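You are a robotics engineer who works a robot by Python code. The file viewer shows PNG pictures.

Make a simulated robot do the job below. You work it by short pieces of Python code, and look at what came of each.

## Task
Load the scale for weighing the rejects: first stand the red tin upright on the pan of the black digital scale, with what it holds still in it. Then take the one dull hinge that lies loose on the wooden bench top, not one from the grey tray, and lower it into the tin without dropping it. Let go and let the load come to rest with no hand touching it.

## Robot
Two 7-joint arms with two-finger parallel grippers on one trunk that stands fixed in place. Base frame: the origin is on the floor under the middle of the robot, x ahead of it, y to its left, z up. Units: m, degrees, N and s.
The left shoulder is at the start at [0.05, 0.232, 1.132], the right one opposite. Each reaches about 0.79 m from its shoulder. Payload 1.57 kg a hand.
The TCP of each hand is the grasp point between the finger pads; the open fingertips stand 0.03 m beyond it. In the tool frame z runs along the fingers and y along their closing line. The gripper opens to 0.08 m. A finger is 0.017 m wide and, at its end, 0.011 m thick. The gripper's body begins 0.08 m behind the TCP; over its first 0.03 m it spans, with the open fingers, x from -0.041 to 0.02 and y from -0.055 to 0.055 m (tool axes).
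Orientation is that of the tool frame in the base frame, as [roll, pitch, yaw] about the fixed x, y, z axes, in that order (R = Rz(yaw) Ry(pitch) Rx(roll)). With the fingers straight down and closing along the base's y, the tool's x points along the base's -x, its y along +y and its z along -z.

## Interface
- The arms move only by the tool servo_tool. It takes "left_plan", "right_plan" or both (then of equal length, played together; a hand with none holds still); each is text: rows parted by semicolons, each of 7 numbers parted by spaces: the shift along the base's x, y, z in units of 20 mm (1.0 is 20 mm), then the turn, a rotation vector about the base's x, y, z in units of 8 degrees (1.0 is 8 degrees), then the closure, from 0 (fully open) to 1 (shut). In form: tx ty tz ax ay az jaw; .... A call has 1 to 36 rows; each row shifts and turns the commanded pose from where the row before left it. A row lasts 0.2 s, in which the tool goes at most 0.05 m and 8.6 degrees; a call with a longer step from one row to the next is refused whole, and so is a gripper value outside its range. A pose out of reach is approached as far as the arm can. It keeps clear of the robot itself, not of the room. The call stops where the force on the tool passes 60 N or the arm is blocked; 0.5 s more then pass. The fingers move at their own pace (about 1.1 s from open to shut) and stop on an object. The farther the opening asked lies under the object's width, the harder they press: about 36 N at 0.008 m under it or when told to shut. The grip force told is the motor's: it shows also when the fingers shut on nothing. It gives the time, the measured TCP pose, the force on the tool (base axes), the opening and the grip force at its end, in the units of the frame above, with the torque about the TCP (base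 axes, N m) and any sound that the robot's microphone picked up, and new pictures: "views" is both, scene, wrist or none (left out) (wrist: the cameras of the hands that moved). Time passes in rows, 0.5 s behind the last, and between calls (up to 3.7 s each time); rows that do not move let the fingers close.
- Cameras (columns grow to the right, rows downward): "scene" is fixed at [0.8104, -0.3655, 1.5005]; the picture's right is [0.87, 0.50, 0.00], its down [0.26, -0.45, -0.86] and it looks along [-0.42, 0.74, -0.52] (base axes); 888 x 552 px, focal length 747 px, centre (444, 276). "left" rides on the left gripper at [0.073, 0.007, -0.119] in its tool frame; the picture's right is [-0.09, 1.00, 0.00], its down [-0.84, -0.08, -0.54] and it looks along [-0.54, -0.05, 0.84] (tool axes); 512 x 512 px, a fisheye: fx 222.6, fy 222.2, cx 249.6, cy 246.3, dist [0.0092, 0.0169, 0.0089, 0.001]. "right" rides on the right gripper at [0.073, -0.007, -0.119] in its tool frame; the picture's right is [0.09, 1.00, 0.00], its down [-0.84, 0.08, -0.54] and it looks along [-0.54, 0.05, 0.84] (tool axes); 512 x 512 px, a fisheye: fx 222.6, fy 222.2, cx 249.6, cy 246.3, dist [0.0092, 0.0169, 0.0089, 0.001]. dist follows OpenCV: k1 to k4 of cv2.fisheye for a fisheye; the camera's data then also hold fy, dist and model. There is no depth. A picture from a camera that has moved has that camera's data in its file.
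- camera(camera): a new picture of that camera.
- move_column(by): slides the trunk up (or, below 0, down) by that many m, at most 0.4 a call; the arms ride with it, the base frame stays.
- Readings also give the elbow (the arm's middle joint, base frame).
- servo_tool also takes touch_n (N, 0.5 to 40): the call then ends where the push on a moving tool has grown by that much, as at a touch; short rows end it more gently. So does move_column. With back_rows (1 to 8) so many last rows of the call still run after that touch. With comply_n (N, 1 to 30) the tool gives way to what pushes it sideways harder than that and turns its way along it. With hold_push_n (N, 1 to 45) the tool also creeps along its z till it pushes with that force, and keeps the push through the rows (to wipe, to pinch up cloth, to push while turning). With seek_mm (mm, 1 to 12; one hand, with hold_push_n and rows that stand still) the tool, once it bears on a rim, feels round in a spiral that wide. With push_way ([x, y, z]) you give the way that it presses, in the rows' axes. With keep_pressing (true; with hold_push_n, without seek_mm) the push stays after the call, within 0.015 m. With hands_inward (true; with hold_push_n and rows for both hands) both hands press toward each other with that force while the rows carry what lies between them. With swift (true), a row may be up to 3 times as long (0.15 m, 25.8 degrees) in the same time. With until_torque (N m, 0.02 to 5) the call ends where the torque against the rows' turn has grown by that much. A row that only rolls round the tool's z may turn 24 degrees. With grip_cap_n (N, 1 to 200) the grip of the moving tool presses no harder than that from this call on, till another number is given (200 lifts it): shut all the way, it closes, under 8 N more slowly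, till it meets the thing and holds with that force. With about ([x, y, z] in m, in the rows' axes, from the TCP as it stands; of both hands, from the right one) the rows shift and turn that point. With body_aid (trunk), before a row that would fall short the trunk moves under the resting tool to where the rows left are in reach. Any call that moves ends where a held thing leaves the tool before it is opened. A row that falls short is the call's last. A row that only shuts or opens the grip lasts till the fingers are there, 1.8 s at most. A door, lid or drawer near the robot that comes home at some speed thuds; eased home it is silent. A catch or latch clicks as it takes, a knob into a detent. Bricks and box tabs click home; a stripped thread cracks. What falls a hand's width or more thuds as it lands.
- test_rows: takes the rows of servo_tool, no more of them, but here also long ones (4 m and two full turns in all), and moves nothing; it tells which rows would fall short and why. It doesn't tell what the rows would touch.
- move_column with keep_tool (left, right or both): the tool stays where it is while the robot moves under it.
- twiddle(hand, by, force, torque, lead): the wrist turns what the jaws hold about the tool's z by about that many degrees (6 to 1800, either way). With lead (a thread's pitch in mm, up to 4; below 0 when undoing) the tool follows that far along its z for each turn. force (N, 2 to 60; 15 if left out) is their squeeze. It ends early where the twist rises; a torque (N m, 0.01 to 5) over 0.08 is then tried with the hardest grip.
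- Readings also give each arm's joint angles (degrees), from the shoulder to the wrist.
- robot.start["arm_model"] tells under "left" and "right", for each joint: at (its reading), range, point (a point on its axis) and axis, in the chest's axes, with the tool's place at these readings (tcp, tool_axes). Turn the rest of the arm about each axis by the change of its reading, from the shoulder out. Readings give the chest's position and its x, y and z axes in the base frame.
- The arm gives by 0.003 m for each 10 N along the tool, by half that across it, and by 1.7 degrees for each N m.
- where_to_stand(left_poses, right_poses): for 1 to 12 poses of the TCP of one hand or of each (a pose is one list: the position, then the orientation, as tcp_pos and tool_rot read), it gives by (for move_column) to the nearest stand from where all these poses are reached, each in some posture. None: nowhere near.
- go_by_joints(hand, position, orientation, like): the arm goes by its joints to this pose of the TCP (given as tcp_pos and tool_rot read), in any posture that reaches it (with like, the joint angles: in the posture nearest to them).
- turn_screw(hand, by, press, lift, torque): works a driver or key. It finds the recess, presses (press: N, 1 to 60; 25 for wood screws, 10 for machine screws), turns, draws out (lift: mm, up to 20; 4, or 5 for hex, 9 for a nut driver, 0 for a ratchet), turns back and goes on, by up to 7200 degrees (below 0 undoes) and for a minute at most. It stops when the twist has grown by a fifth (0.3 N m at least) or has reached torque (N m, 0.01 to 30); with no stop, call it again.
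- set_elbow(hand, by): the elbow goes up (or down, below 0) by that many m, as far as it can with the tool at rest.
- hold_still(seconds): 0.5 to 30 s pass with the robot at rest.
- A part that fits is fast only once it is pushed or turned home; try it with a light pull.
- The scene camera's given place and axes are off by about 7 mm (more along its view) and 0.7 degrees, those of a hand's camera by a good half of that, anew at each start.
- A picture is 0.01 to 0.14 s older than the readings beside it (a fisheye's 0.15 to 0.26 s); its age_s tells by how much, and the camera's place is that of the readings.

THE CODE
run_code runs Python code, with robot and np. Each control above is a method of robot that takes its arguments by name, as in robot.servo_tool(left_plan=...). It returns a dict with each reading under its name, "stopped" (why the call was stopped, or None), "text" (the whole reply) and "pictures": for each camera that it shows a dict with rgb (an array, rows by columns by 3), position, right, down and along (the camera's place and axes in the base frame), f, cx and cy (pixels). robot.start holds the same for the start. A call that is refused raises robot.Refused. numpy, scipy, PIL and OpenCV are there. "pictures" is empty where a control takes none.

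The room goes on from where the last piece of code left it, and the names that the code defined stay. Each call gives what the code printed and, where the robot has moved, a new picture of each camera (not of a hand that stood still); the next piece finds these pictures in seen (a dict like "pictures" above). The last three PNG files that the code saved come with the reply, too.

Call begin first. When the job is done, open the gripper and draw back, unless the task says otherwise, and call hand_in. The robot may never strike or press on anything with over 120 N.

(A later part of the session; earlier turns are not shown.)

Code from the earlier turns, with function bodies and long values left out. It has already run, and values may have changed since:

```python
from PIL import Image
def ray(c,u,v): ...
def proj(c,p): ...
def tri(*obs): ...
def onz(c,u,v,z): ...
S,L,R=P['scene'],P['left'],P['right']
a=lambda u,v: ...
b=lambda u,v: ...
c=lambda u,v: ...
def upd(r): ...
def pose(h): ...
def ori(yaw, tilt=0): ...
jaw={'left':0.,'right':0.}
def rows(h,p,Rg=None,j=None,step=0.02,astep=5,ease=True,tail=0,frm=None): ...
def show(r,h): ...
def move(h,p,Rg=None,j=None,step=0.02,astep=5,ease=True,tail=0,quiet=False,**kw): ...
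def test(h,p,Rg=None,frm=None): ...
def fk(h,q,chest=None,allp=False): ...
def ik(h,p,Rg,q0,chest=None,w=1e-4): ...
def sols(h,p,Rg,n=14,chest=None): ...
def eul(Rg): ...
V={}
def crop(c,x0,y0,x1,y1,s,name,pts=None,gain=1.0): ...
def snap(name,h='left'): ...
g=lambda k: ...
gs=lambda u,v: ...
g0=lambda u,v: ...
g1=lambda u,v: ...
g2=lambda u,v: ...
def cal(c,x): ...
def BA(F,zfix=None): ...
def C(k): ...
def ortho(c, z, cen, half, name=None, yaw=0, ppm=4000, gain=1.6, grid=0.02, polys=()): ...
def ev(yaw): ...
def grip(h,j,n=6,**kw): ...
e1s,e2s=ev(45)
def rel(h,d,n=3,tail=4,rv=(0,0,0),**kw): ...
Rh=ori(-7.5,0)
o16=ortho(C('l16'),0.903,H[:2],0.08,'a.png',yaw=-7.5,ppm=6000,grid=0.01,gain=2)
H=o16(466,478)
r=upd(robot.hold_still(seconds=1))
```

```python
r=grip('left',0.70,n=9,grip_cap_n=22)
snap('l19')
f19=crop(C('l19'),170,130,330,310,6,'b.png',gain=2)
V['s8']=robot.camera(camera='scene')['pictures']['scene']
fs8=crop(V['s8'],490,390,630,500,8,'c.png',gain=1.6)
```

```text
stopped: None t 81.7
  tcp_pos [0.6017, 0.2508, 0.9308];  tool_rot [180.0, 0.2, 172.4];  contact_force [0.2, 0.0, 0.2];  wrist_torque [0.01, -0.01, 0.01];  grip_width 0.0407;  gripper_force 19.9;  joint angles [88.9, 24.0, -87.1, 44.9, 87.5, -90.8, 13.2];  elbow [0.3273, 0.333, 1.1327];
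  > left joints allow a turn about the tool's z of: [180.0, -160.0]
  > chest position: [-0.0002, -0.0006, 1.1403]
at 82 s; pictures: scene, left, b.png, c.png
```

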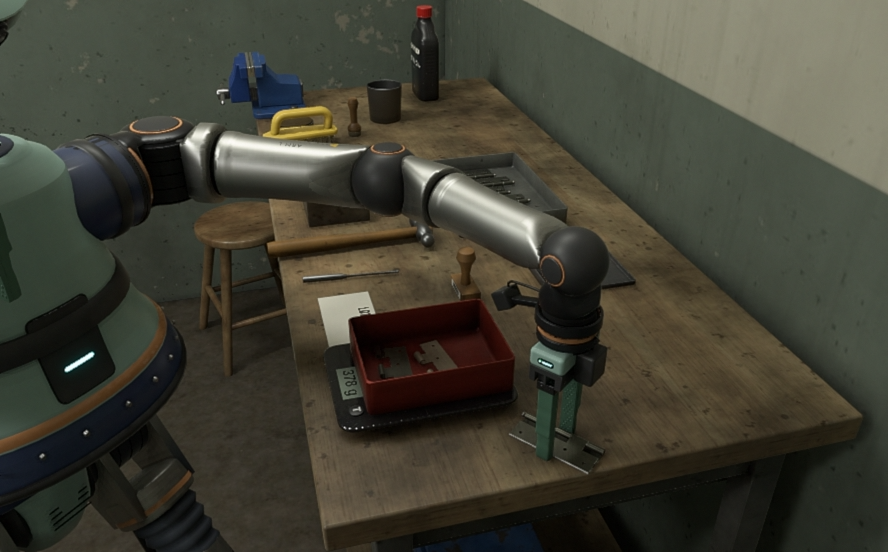

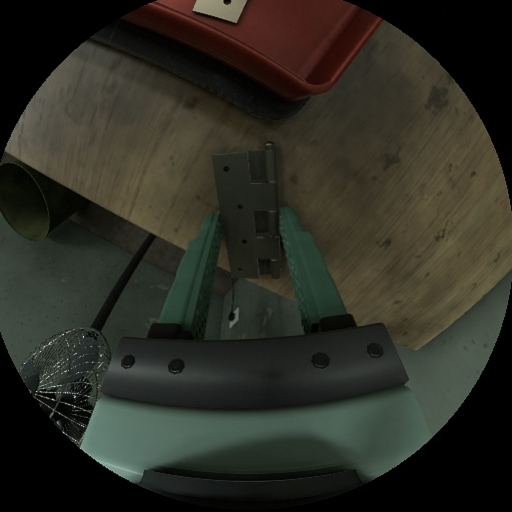

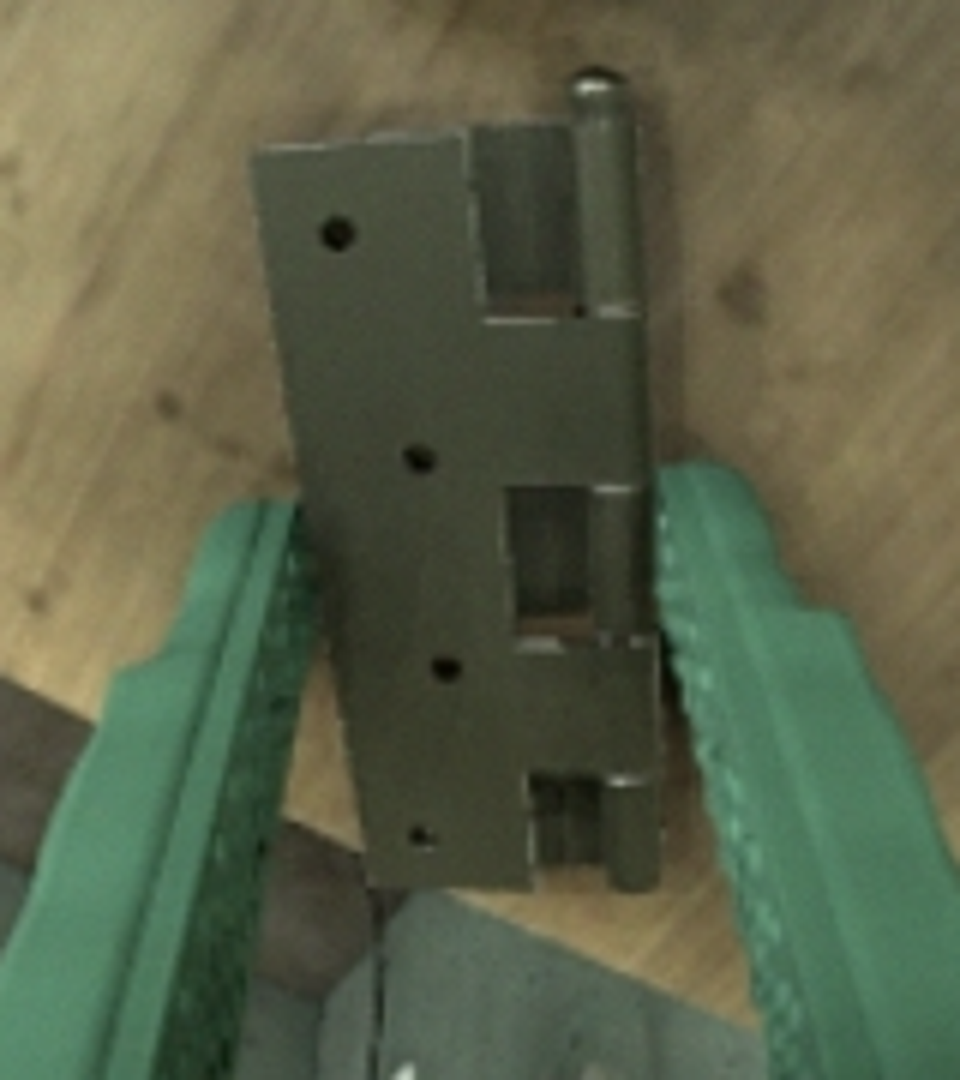

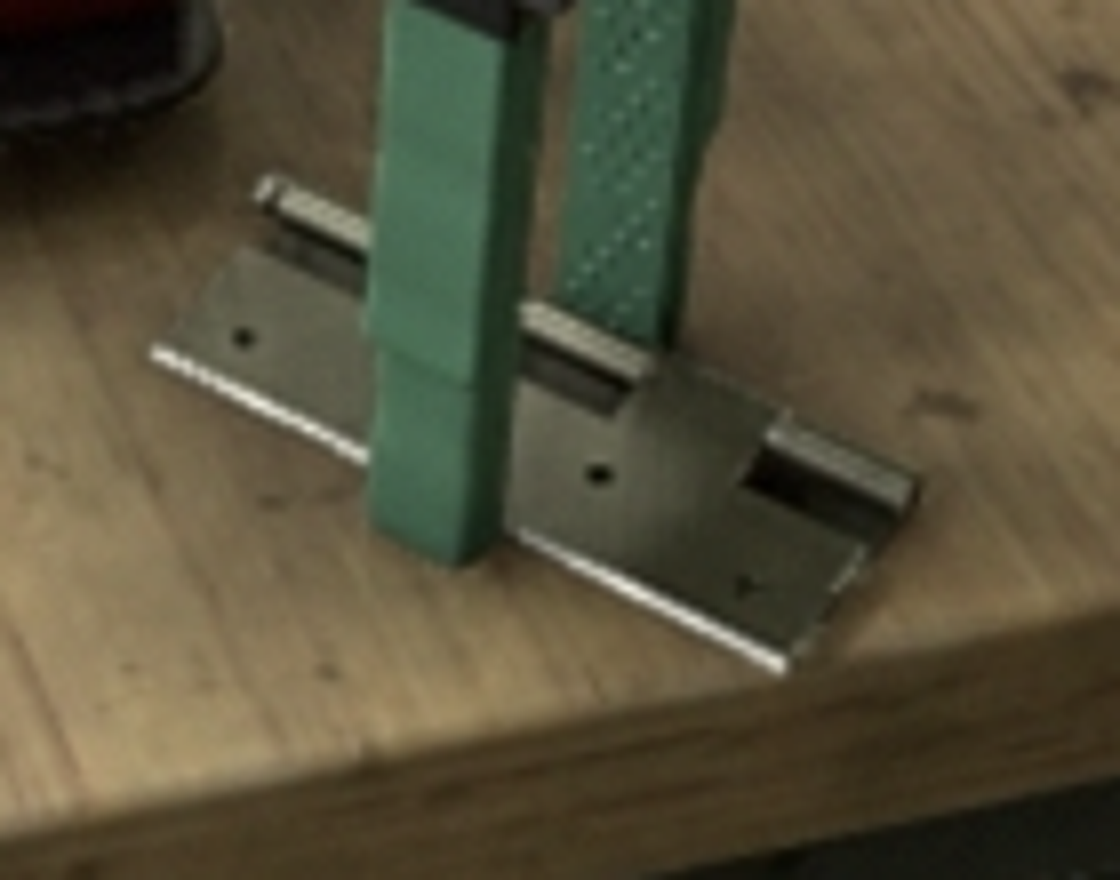

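```python
r=rel('left',[0,0,0.012],n=6,tail=6)
snap('l20')
f20=crop(C('l20'),170,130,330,310,6,'b.png',gain=2)
V['s9']=robot.camera(camera='scene')['pictures']['scene']
fs9=crop(V['s9'],490,390,630,500,8,'c.png',gain=1.6)
```

```text
stopped: None t 84.2
  tcp_pos [0.6005, 0.2509, 0.9421];  tool_rot [180.0, 0.1, 172.4];  contact_force [-0.2, -0.1, -0.7];  wrist_torque [-0.01, 0.02, 0.01];  grip_width 0.0407;  gripper_force 20.0;  joint angles [90.0, 24.0, -86.6, 45.0, 87.6, -92.2, 13.3];  elbow [0.3257, 0.3378, 1.1435];
  > left joints allow a turn about the tool's z of: [180.0, -160.0]
  > chest position: [-0.0001, -0.0006, 1.1403]
at 84 s; pictures: scene, left, b.png, c.png
```

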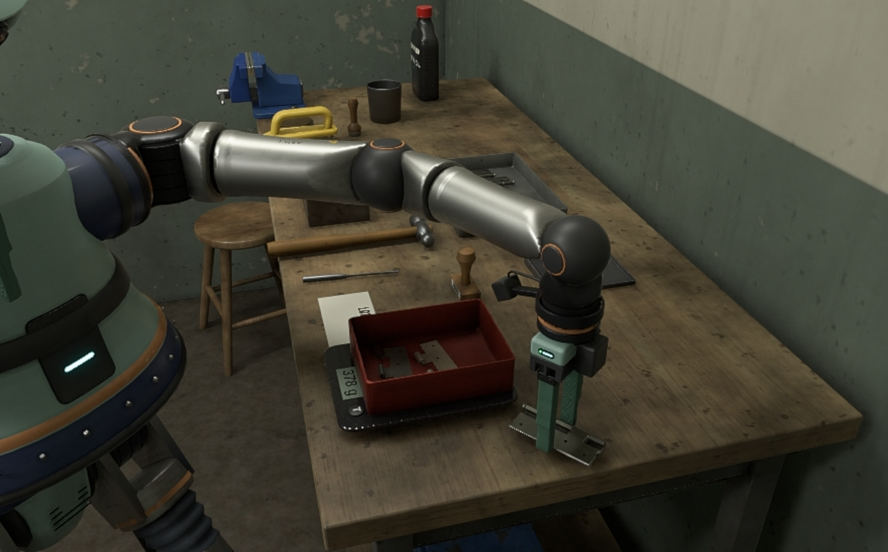

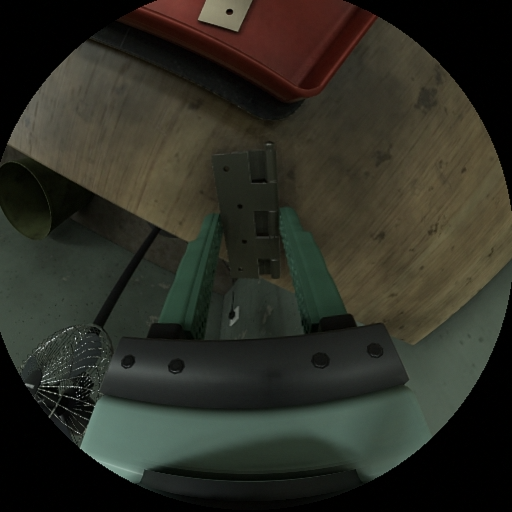

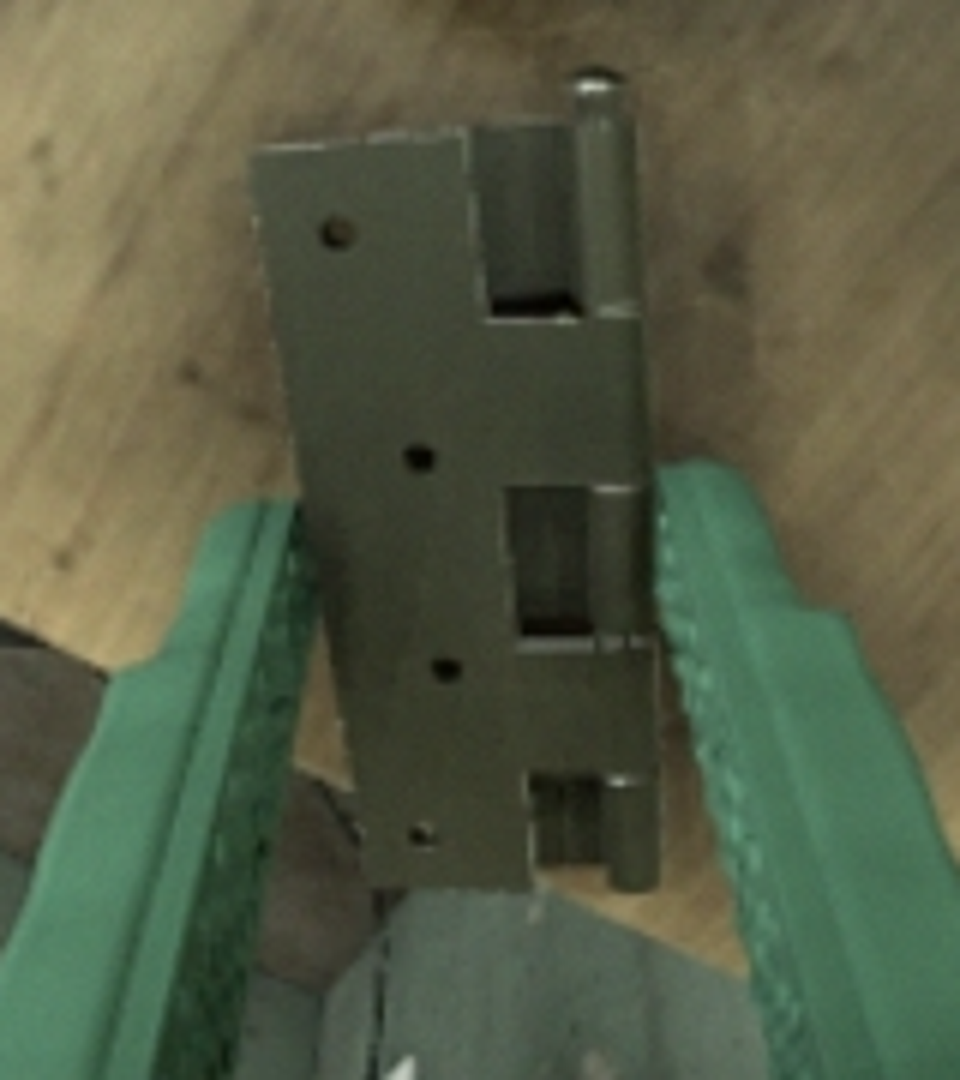

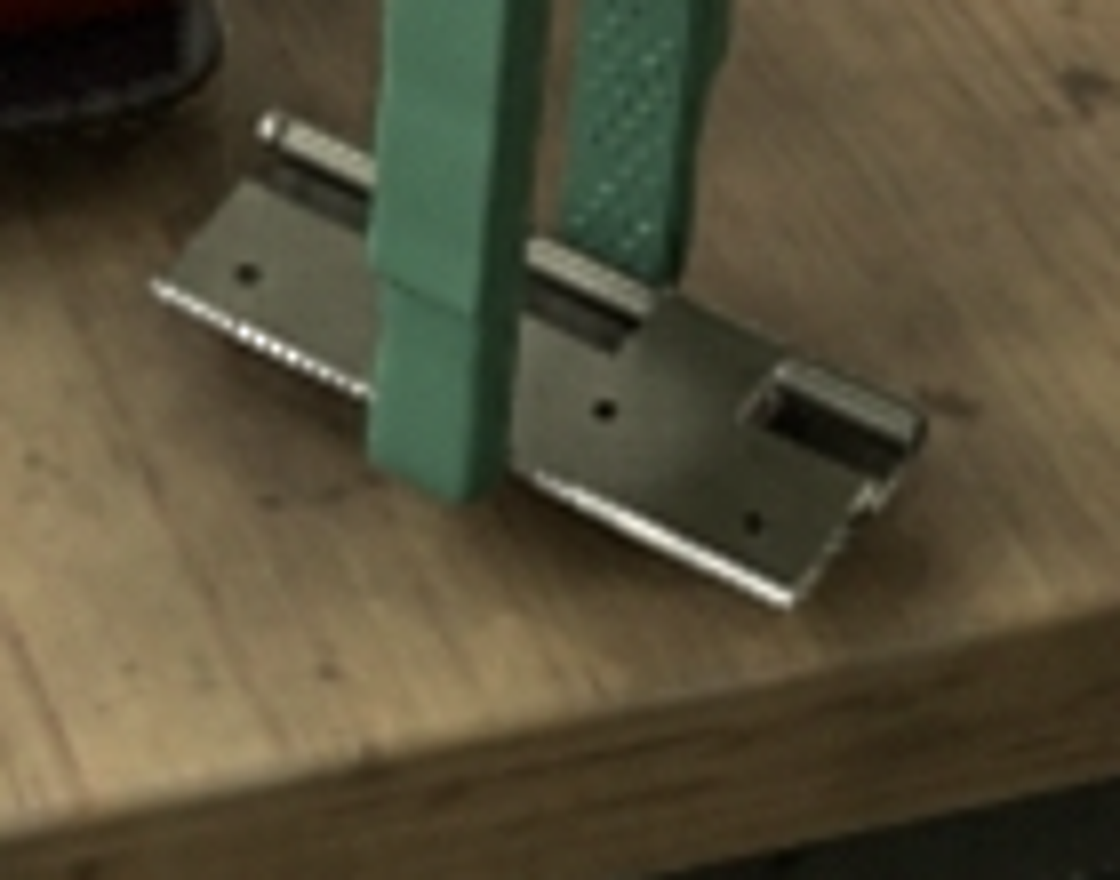

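```python
c0=np.array([0.41,0.26,0.])
Q=c0+0.059*e1s+0.007*e2s;print(Q)
Rq=ori(-39,0)
p,_=pose('left')
r=move('left',[p[0],p[1],1.02],None,step=0.01,quiet=True)
test('left',[Q[0],Q[1],1.02],Rq)
r=move('left',[Q[0],Q[1],1.02],Rq,step=0.012,astep=3,tail=2)
snap('l21')
o21=ortho(C('l21'),0.9655,(0.41,0.26),0.13,'a.png',yaw=45,gain=2,grid=0.01)
o21f=ortho(C('l21'),0.922,(0.41,0.26),0.13,'b.png',yaw=45,gain=2,grid=0.01)
```

```text
[0.4468 0.3067 0.    ]
every row is in reach
stopped: None t 91.6
  tcp_pos [0.4478, 0.3058, 1.0204];  tool_rot [-179.6, 0.0, 141.4];  contact_force [-0.2, 0.7, -0.5];  wrist_torque [-0.03, 0.0, -0.01];  grip_width 0.0407;  gripper_force 20.4;  joint angles [96.4, 57.4, -81.2, 96.5, 95.6, -103.6, 1.5];  elbow [0.2265, 0.4695, 1.1637];
  > left joints allow a turn about the tool's z of: [170.0, -170.0]
  > chest position: [-0.0, -0.0014, 1.1385]
at 92 s; pictures: scene, left, a.png, b.png
```

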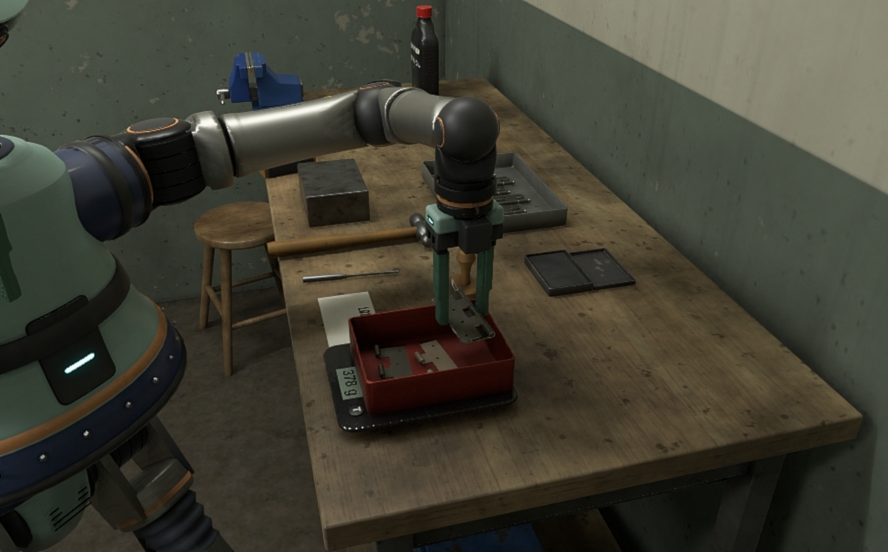

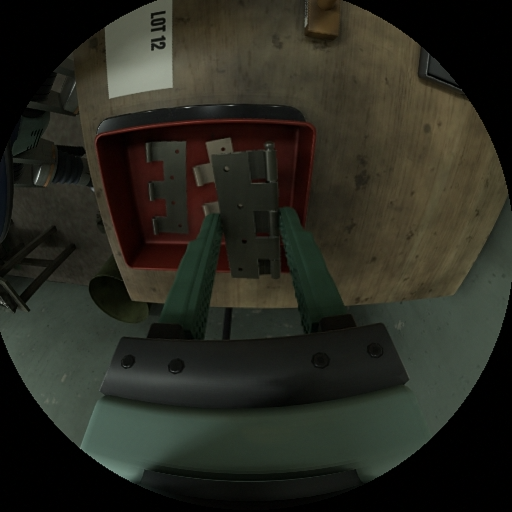

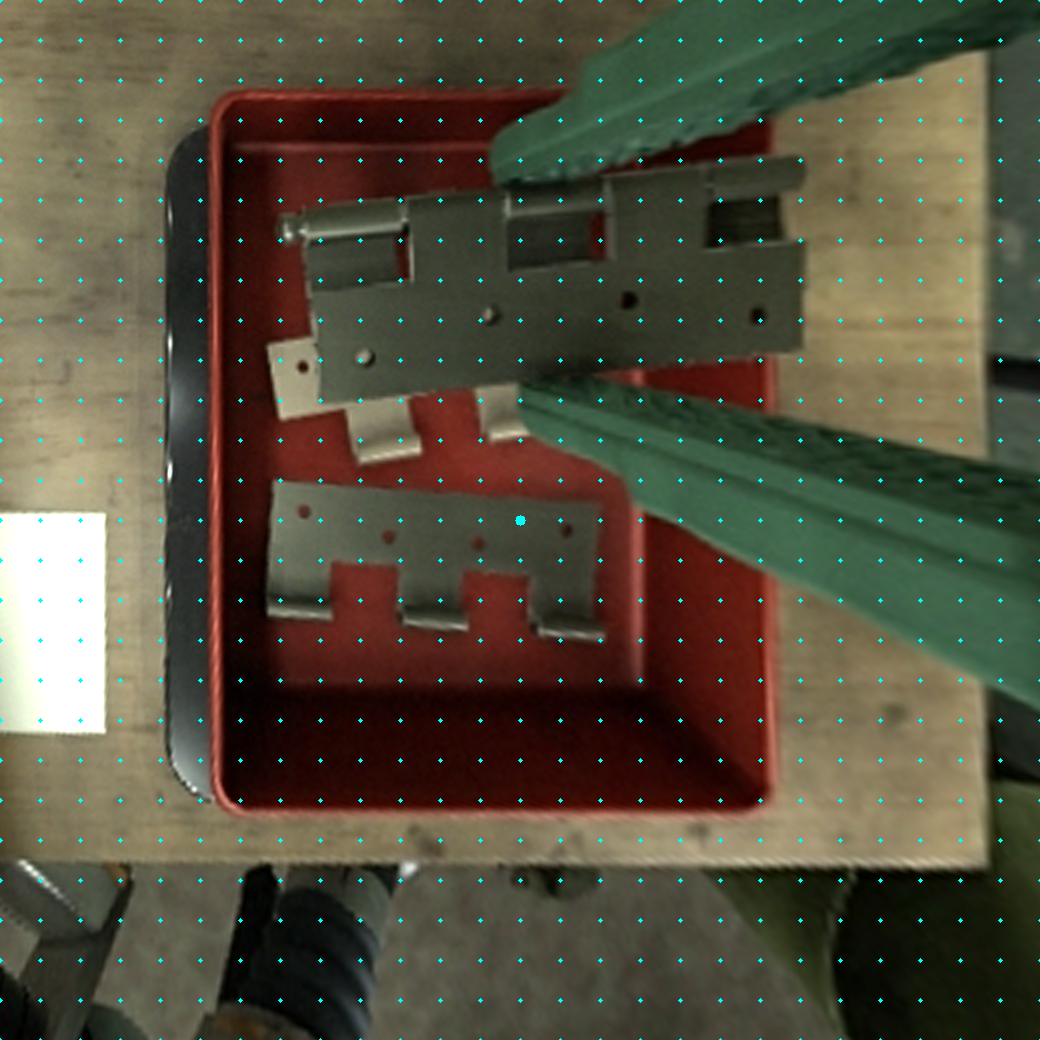

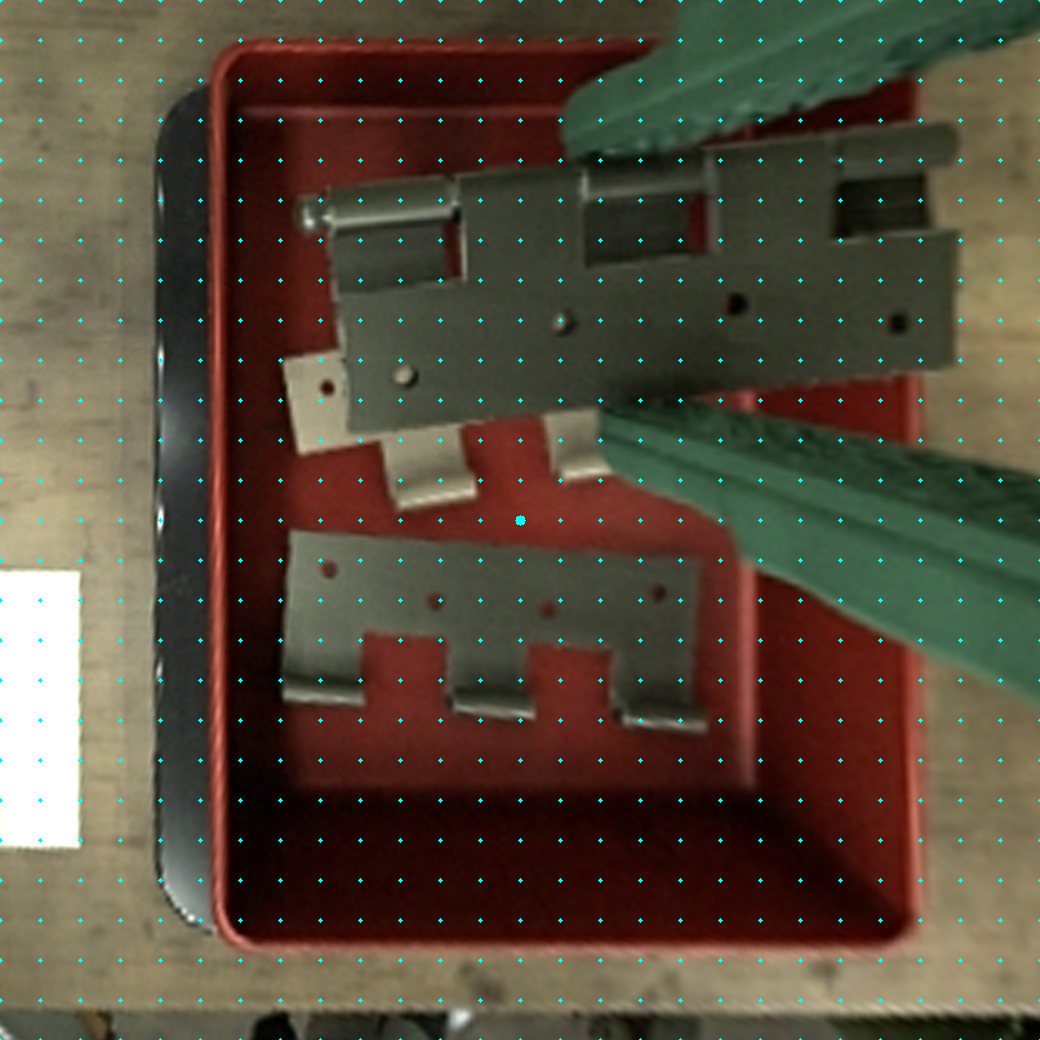

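```python
p,_=pose('left')
r=rel('left',[0,0,0.965-p[2]],n=14,tail=0,touch_n=2.5)
snap('l22')
o22=ortho(C('l22'),0.9655,(0.41,0.26),0.13,'a.png',yaw=45,gain=2,grid=0.01)
V['s10']=robot.camera(camera='scene')['pictures']['scene']
crop(V['s10'],300,260,560,460,5,'b.png',gain=1.8)
```

```text
stopped: None t 94.9
  tcp_pos [0.4463, 0.3064, 0.9625];  tool_rot [180.0, 0.2, 141.3];  contact_force [0.0, -0.3, -0.5];  wrist_torque [0.03, -0.02, 0.0];  grip_width 0.0407;  gripper_force 20.4;  joint angles [89.7, 59.2, -83.1, 99.8, 90.9, -96.4, 2.0];  elbow [0.2176, 0.4764, 1.1416];
  > left joints allow a turn about the tool's z of: [170.0, -170.0]
  > chest position: [-0.0, -0.0015, 1.1385]
at 95 s; pictures: scene, left, a.png, b.png
```

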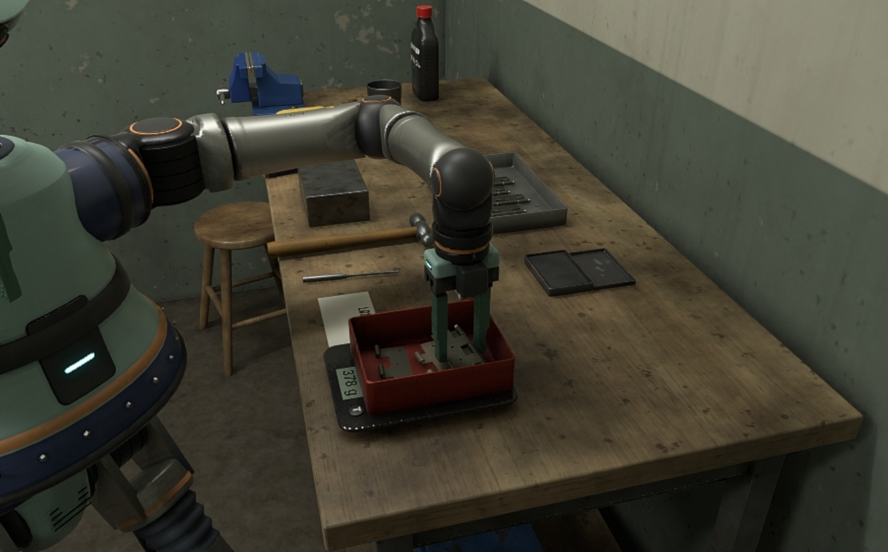

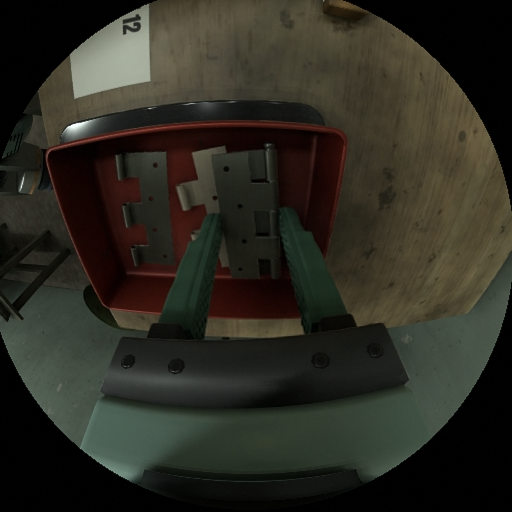

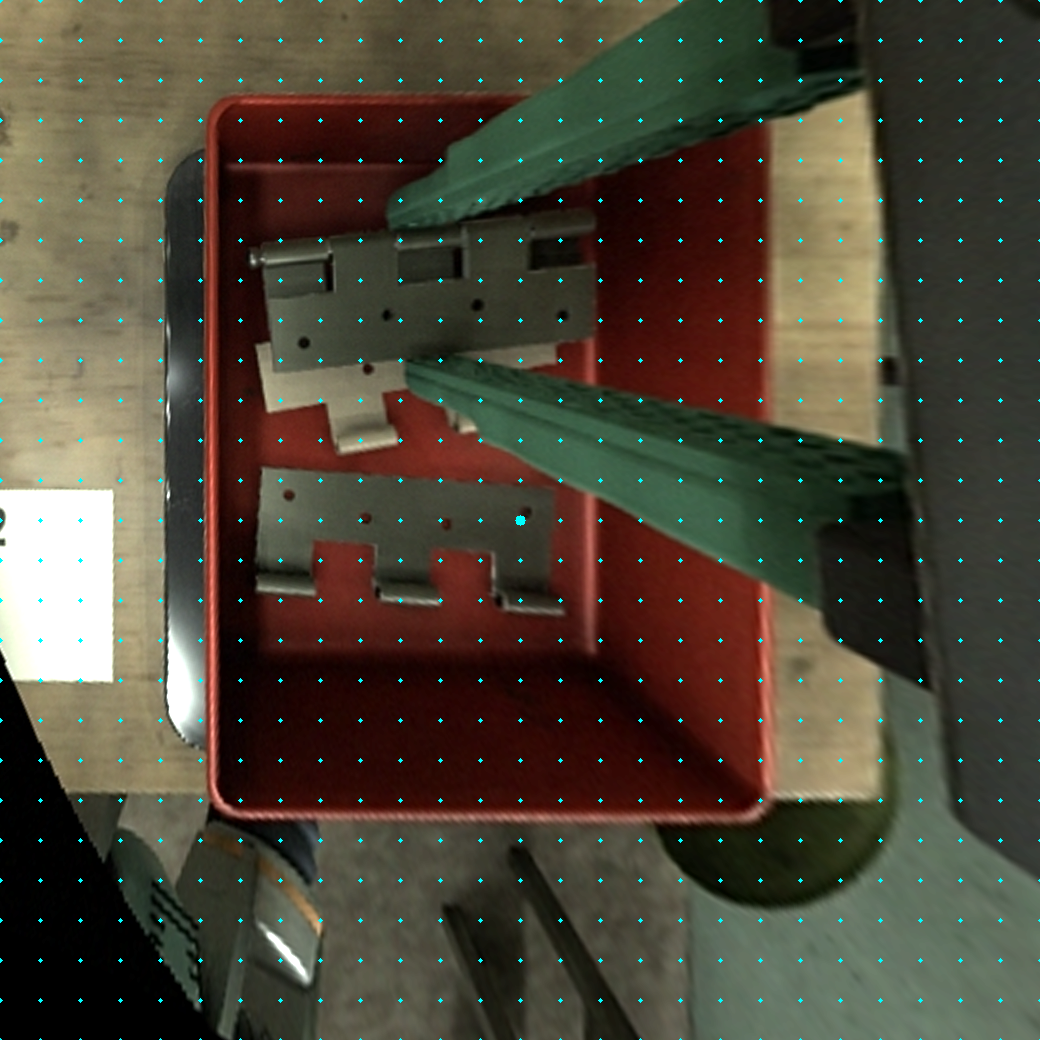

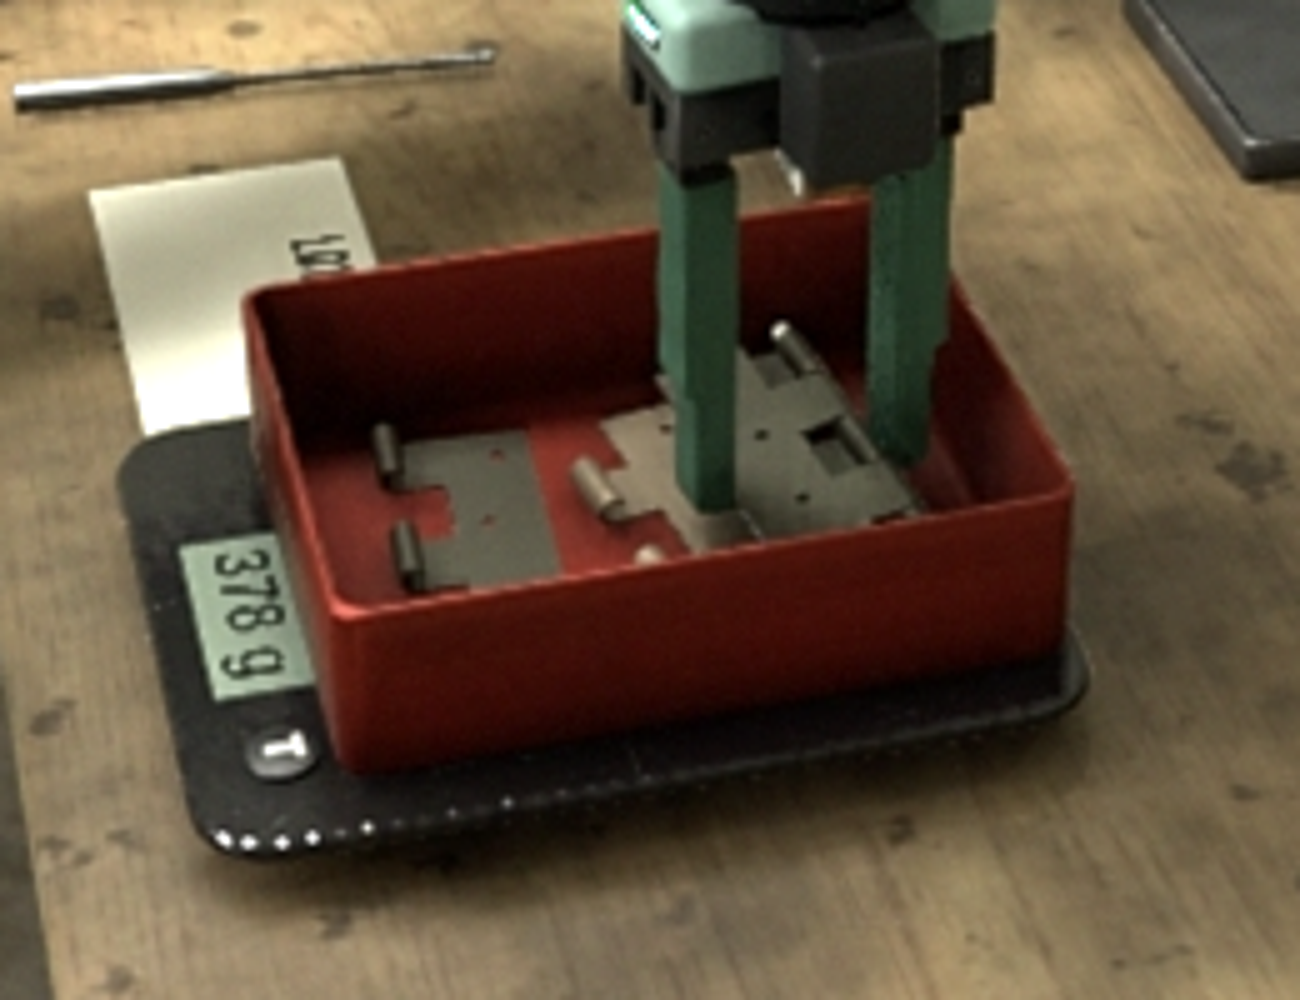

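```python
r=rel('left',[0,0,-0.016],n=22,tail=0,touch_n=2.0)
r=upd(robot.hold_still(seconds=1));show(r,'left')
snap('l23')
crop(C('l23'),150,110,360,330,5,'a.png',gain=2)
V['s11']=robot.camera(camera='scene')['pictures']['scene']
crop(V['s11'],300,260,560,460,5,'b.png',gain=1.8)
```

```text
stopped: stopped in row 19 (left hand): the force on the tool changed by as much as was asked; the commanded pose now lies on the row's line, as far along as the tool got t 99.2
  tcp_pos [0.4453, 0.3046, 0.9533];  tool_rot [180.0, 0.2, 141.3];  contact_force [-0.3, -1.0, 0.0];  wrist_torque [0.05, 0.04, 0.03];  grip_width 0.0407;  gripper_force 20.0;  joint angles [88.6, 59.4, -84.3, 100.0, 90.0, -94.3, 2.0];  elbow [0.2178, 0.4741, 1.1408];
  > left joints allow a turn about the tool's z of: [170.0, -170.0]
  > chest position: [0.0002, 0.0008, 1.1425]
  > stopped in row 19 (left hand): the force on the tool changed by as much as was asked; the commanded pose now lies on the row's line, as far along as the tool got
stopped: None t 100.2
  tcp_pos [0.4453, 0.3046, 0.9533];  tool_rot [180.0, 0.2, 141.3];  contact_force [-0.7, -0.4, 0.6];  wrist_torque [0.0, 0.06, -0.03];  grip_width 0.0407;  gripper_force 20.2;  joint angles [88.6, 59.4, -84.3, 100.0, 90.0, -94.3, 2.0];  elbow [0.2178, 0.4741, 1.1408];
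  > chest position: [0.0002, 0.0008, 1.1425]
at 100 s; pictures: scene, left, a.png, b.png
```

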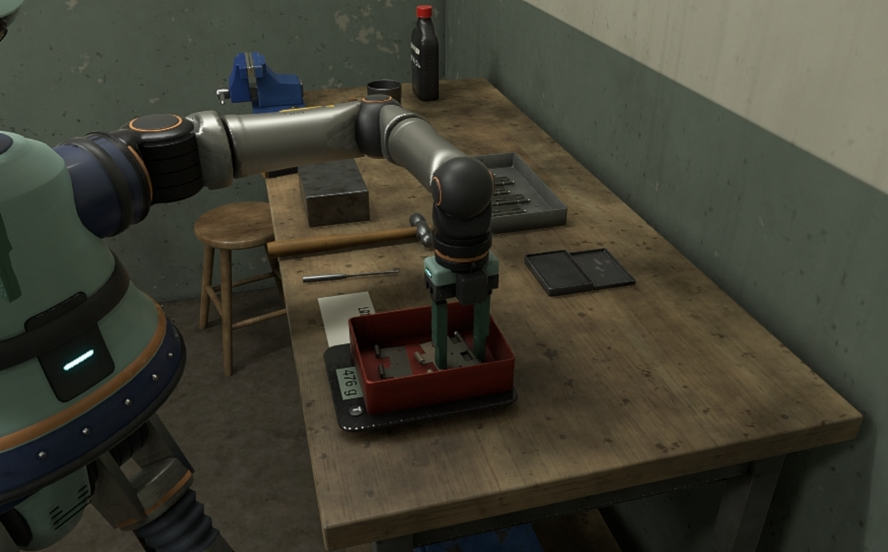

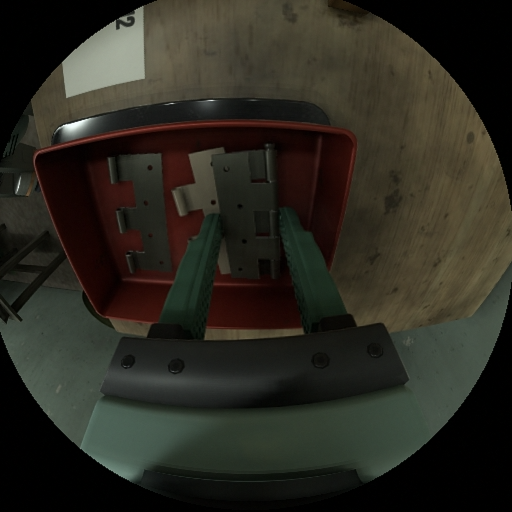

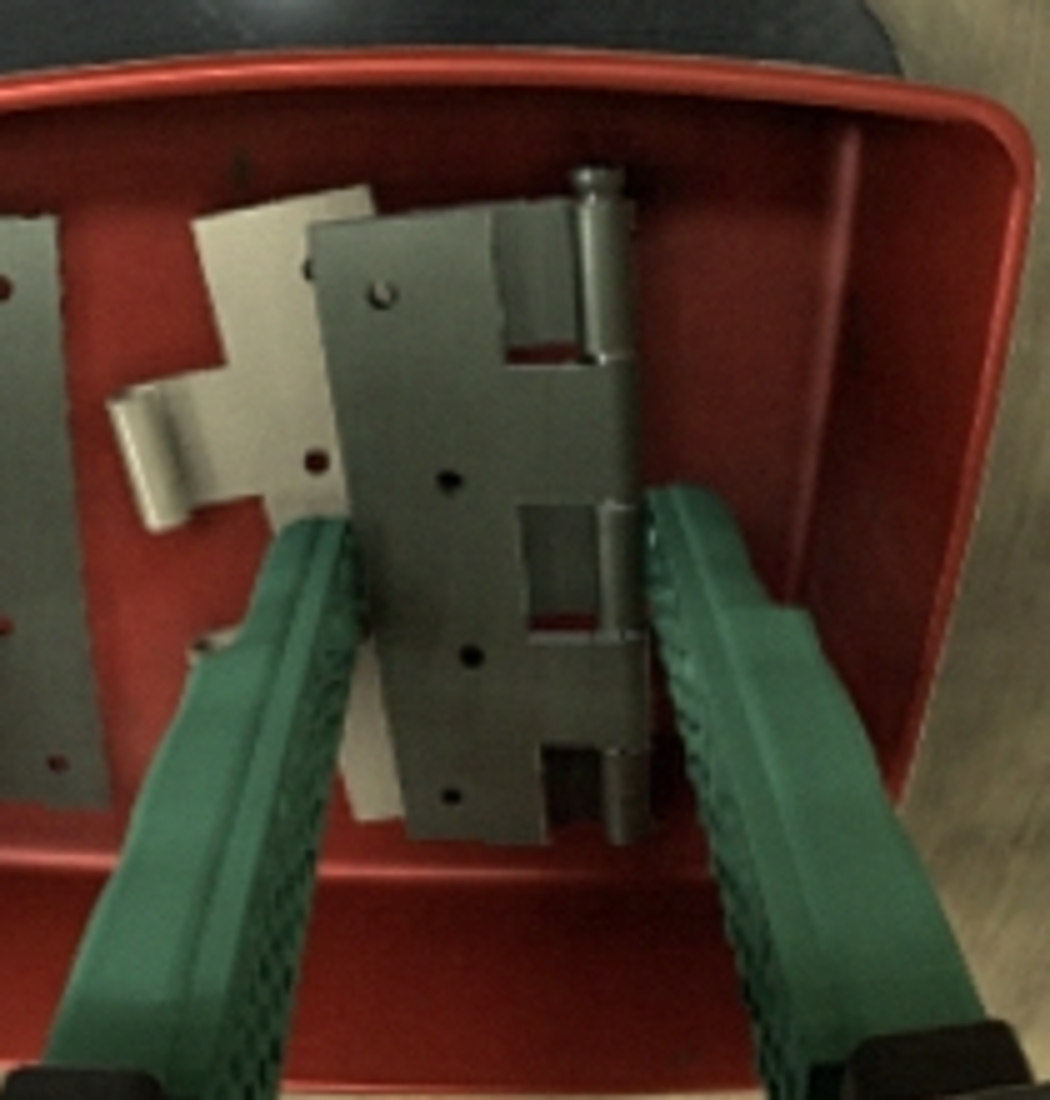

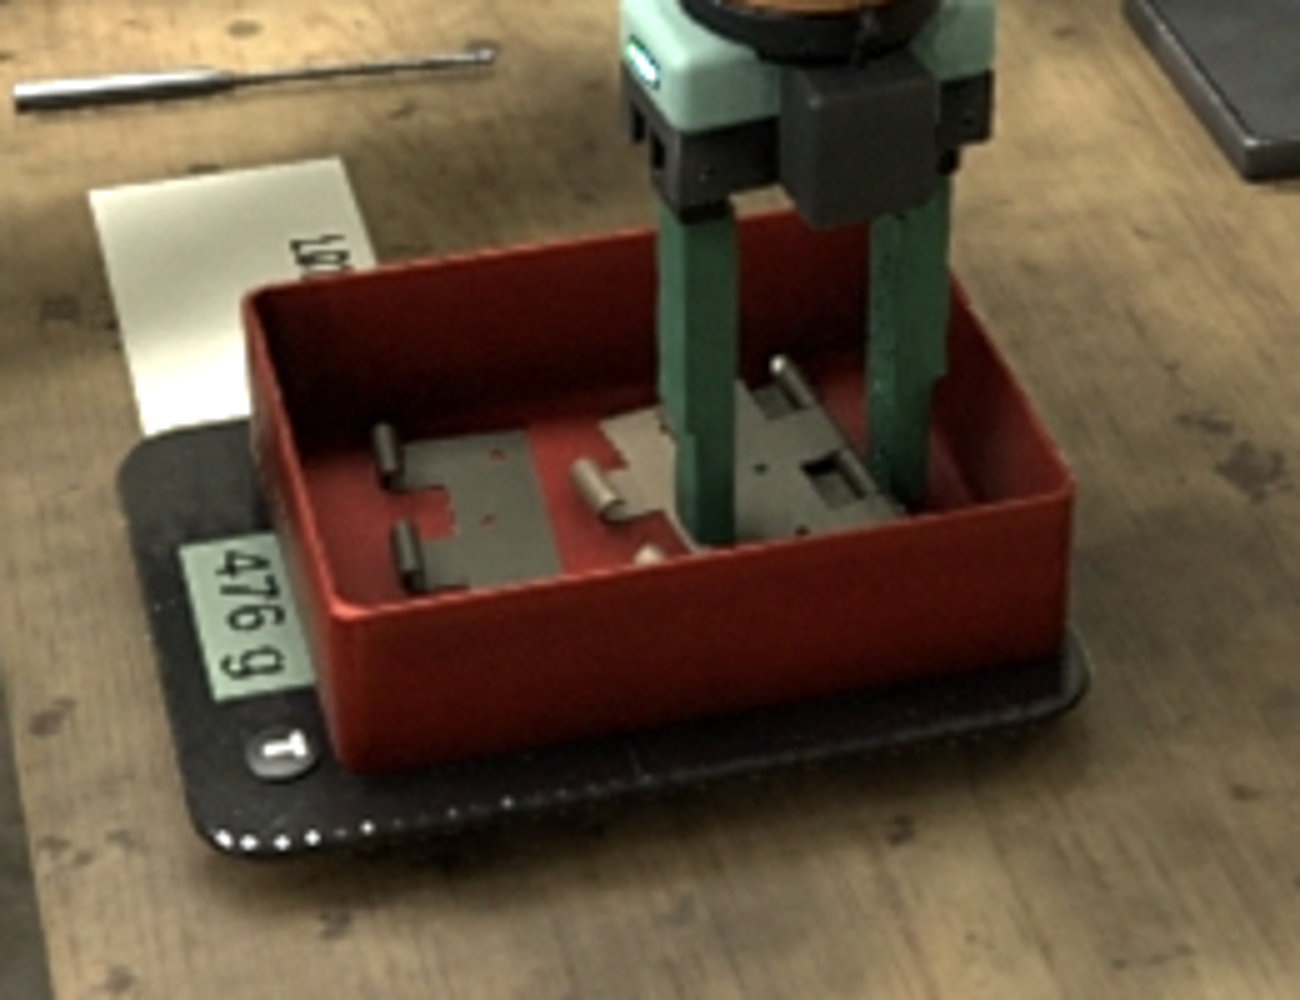

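```python
jaw['left']=0.52
r=grip('left',0.40,n=5)
snap('l24')
crop(C('l24'),150,110,360,330,5,'a.png',gain=2)
```

```text
stopped: None t 102.5
  tcp_pos [0.4454, 0.3046, 0.9533];  tool_rot [180.0, 0.2, 141.3];  contact_force [-0.2, 1.1, -0.3];  wrist_torque [-0.02, -0.01, 0.04];  grip_width 0.0477;  gripper_force 0.1;  joint angles [88.6, 59.4, -84.3, 100.0, 90.1, -94.3, 2.0];  elbow [0.2178, 0.4741, 1.1408];
  > left joints allow a turn about the tool's z of: [170.0, -170.0]
  > chest position: [0.0002, 0.0008, 1.1425]
at 103 s; pictures: scene, left, a.png
```

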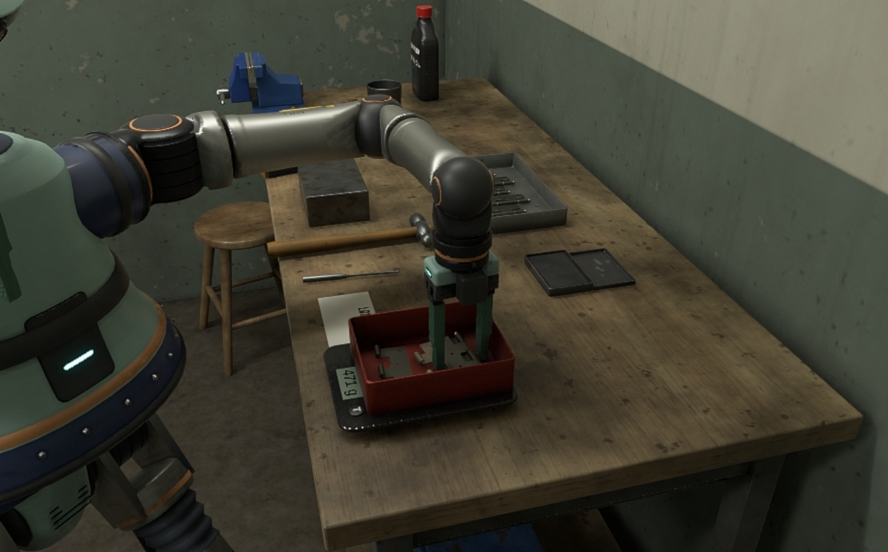

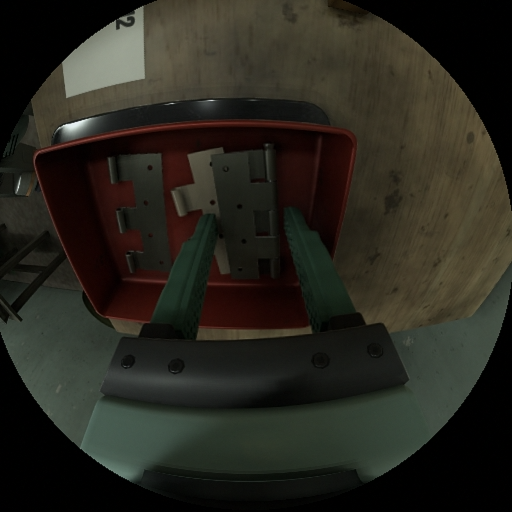

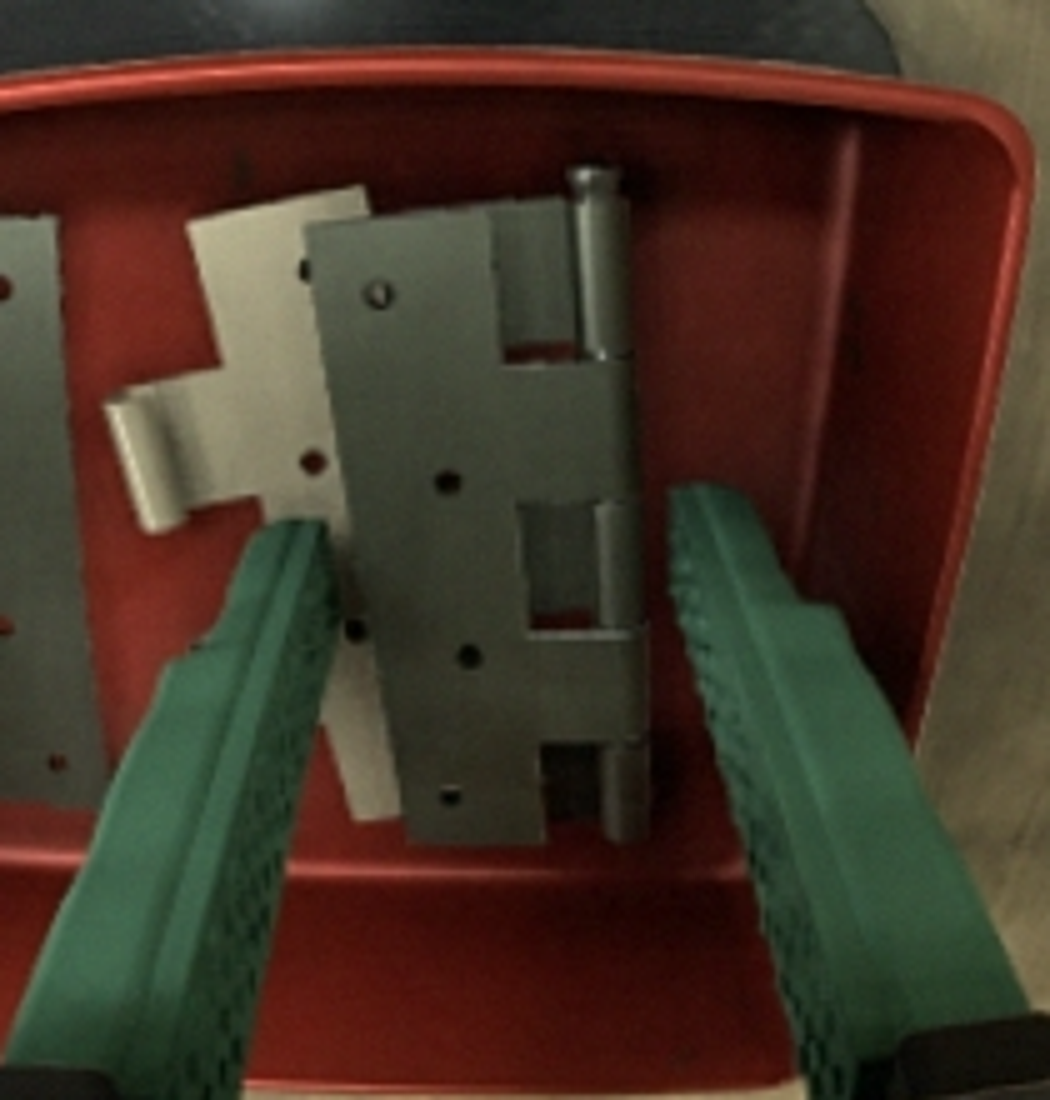

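```python
p,_=pose('left')
r=move('left',p+[0,0,0.09],None,step=0.01,quiet=True)
r=move('left',[0.40,0.33,1.16],ori(-15,5),j=0.0,step=0.02,tail=2,grip_cap_n=200)
r=upd(robot.hold_still(seconds=4));show(r,'left')
V['s12']=robot.camera(camera='scene')['pictures']['scene']
r=upd(robot.hold_still(seconds=3))
V['s13']=robot.camera(camera='scene')['pictures']['scene']
snap('l25')
crop(V['s13'],300,260,560,460,5,'a.png',gain=1.8)
ortho(C('l25'),0.9177,(0.41,0.26),0.16,'b.png',yaw=45,gain=2,grid=0,ppm=3000)
Image.fromarray(np.vstack([S['rgb'],V['s13']['rgb']])).save('c.png')
```

```text
stopped: None t 108.1
  tcp_pos [0.398, 0.3318, 1.1581];  tool_rot [-179.9, 4.9, 164.6];  contact_force [0.4, 0.1, -0.7];  wrist_torque [-0.01, 0.0, 0.02];  grip_width 0.0796;  gripper_force 0.0;  joint angles [123.6, 62.0, -89.4, 97.0, 109.0, -113.1, 24.1];  elbow [0.1805, 0.4823, 1.2276];
  > left joints allow a turn about the tool's z of: [190.0, -150.0]
  > chest position: [0.0001, 0.0008, 1.1427]
stopped: None t 112.1
  tcp_pos [0.3982, 0.3318, 1.1581];  tool_rot [-179.9, 4.9, 164.5];  contact_force [0.0, -0.3, 0.4];  wrist_torque [0.0, 0.06, 0.01];  grip_width 0.0796;  gripper_force 0.0;  joint angles [123.6, 62.0, -89.4, 97.0, 108.9, -113.1, 24.1];  elbow [0.1805, 0.4823, 1.2276];
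  > chest position: [0.0002, 0.0008, 1.1427]
at 115 s; pictures: scene, left, a.png, b.png, c.png
```

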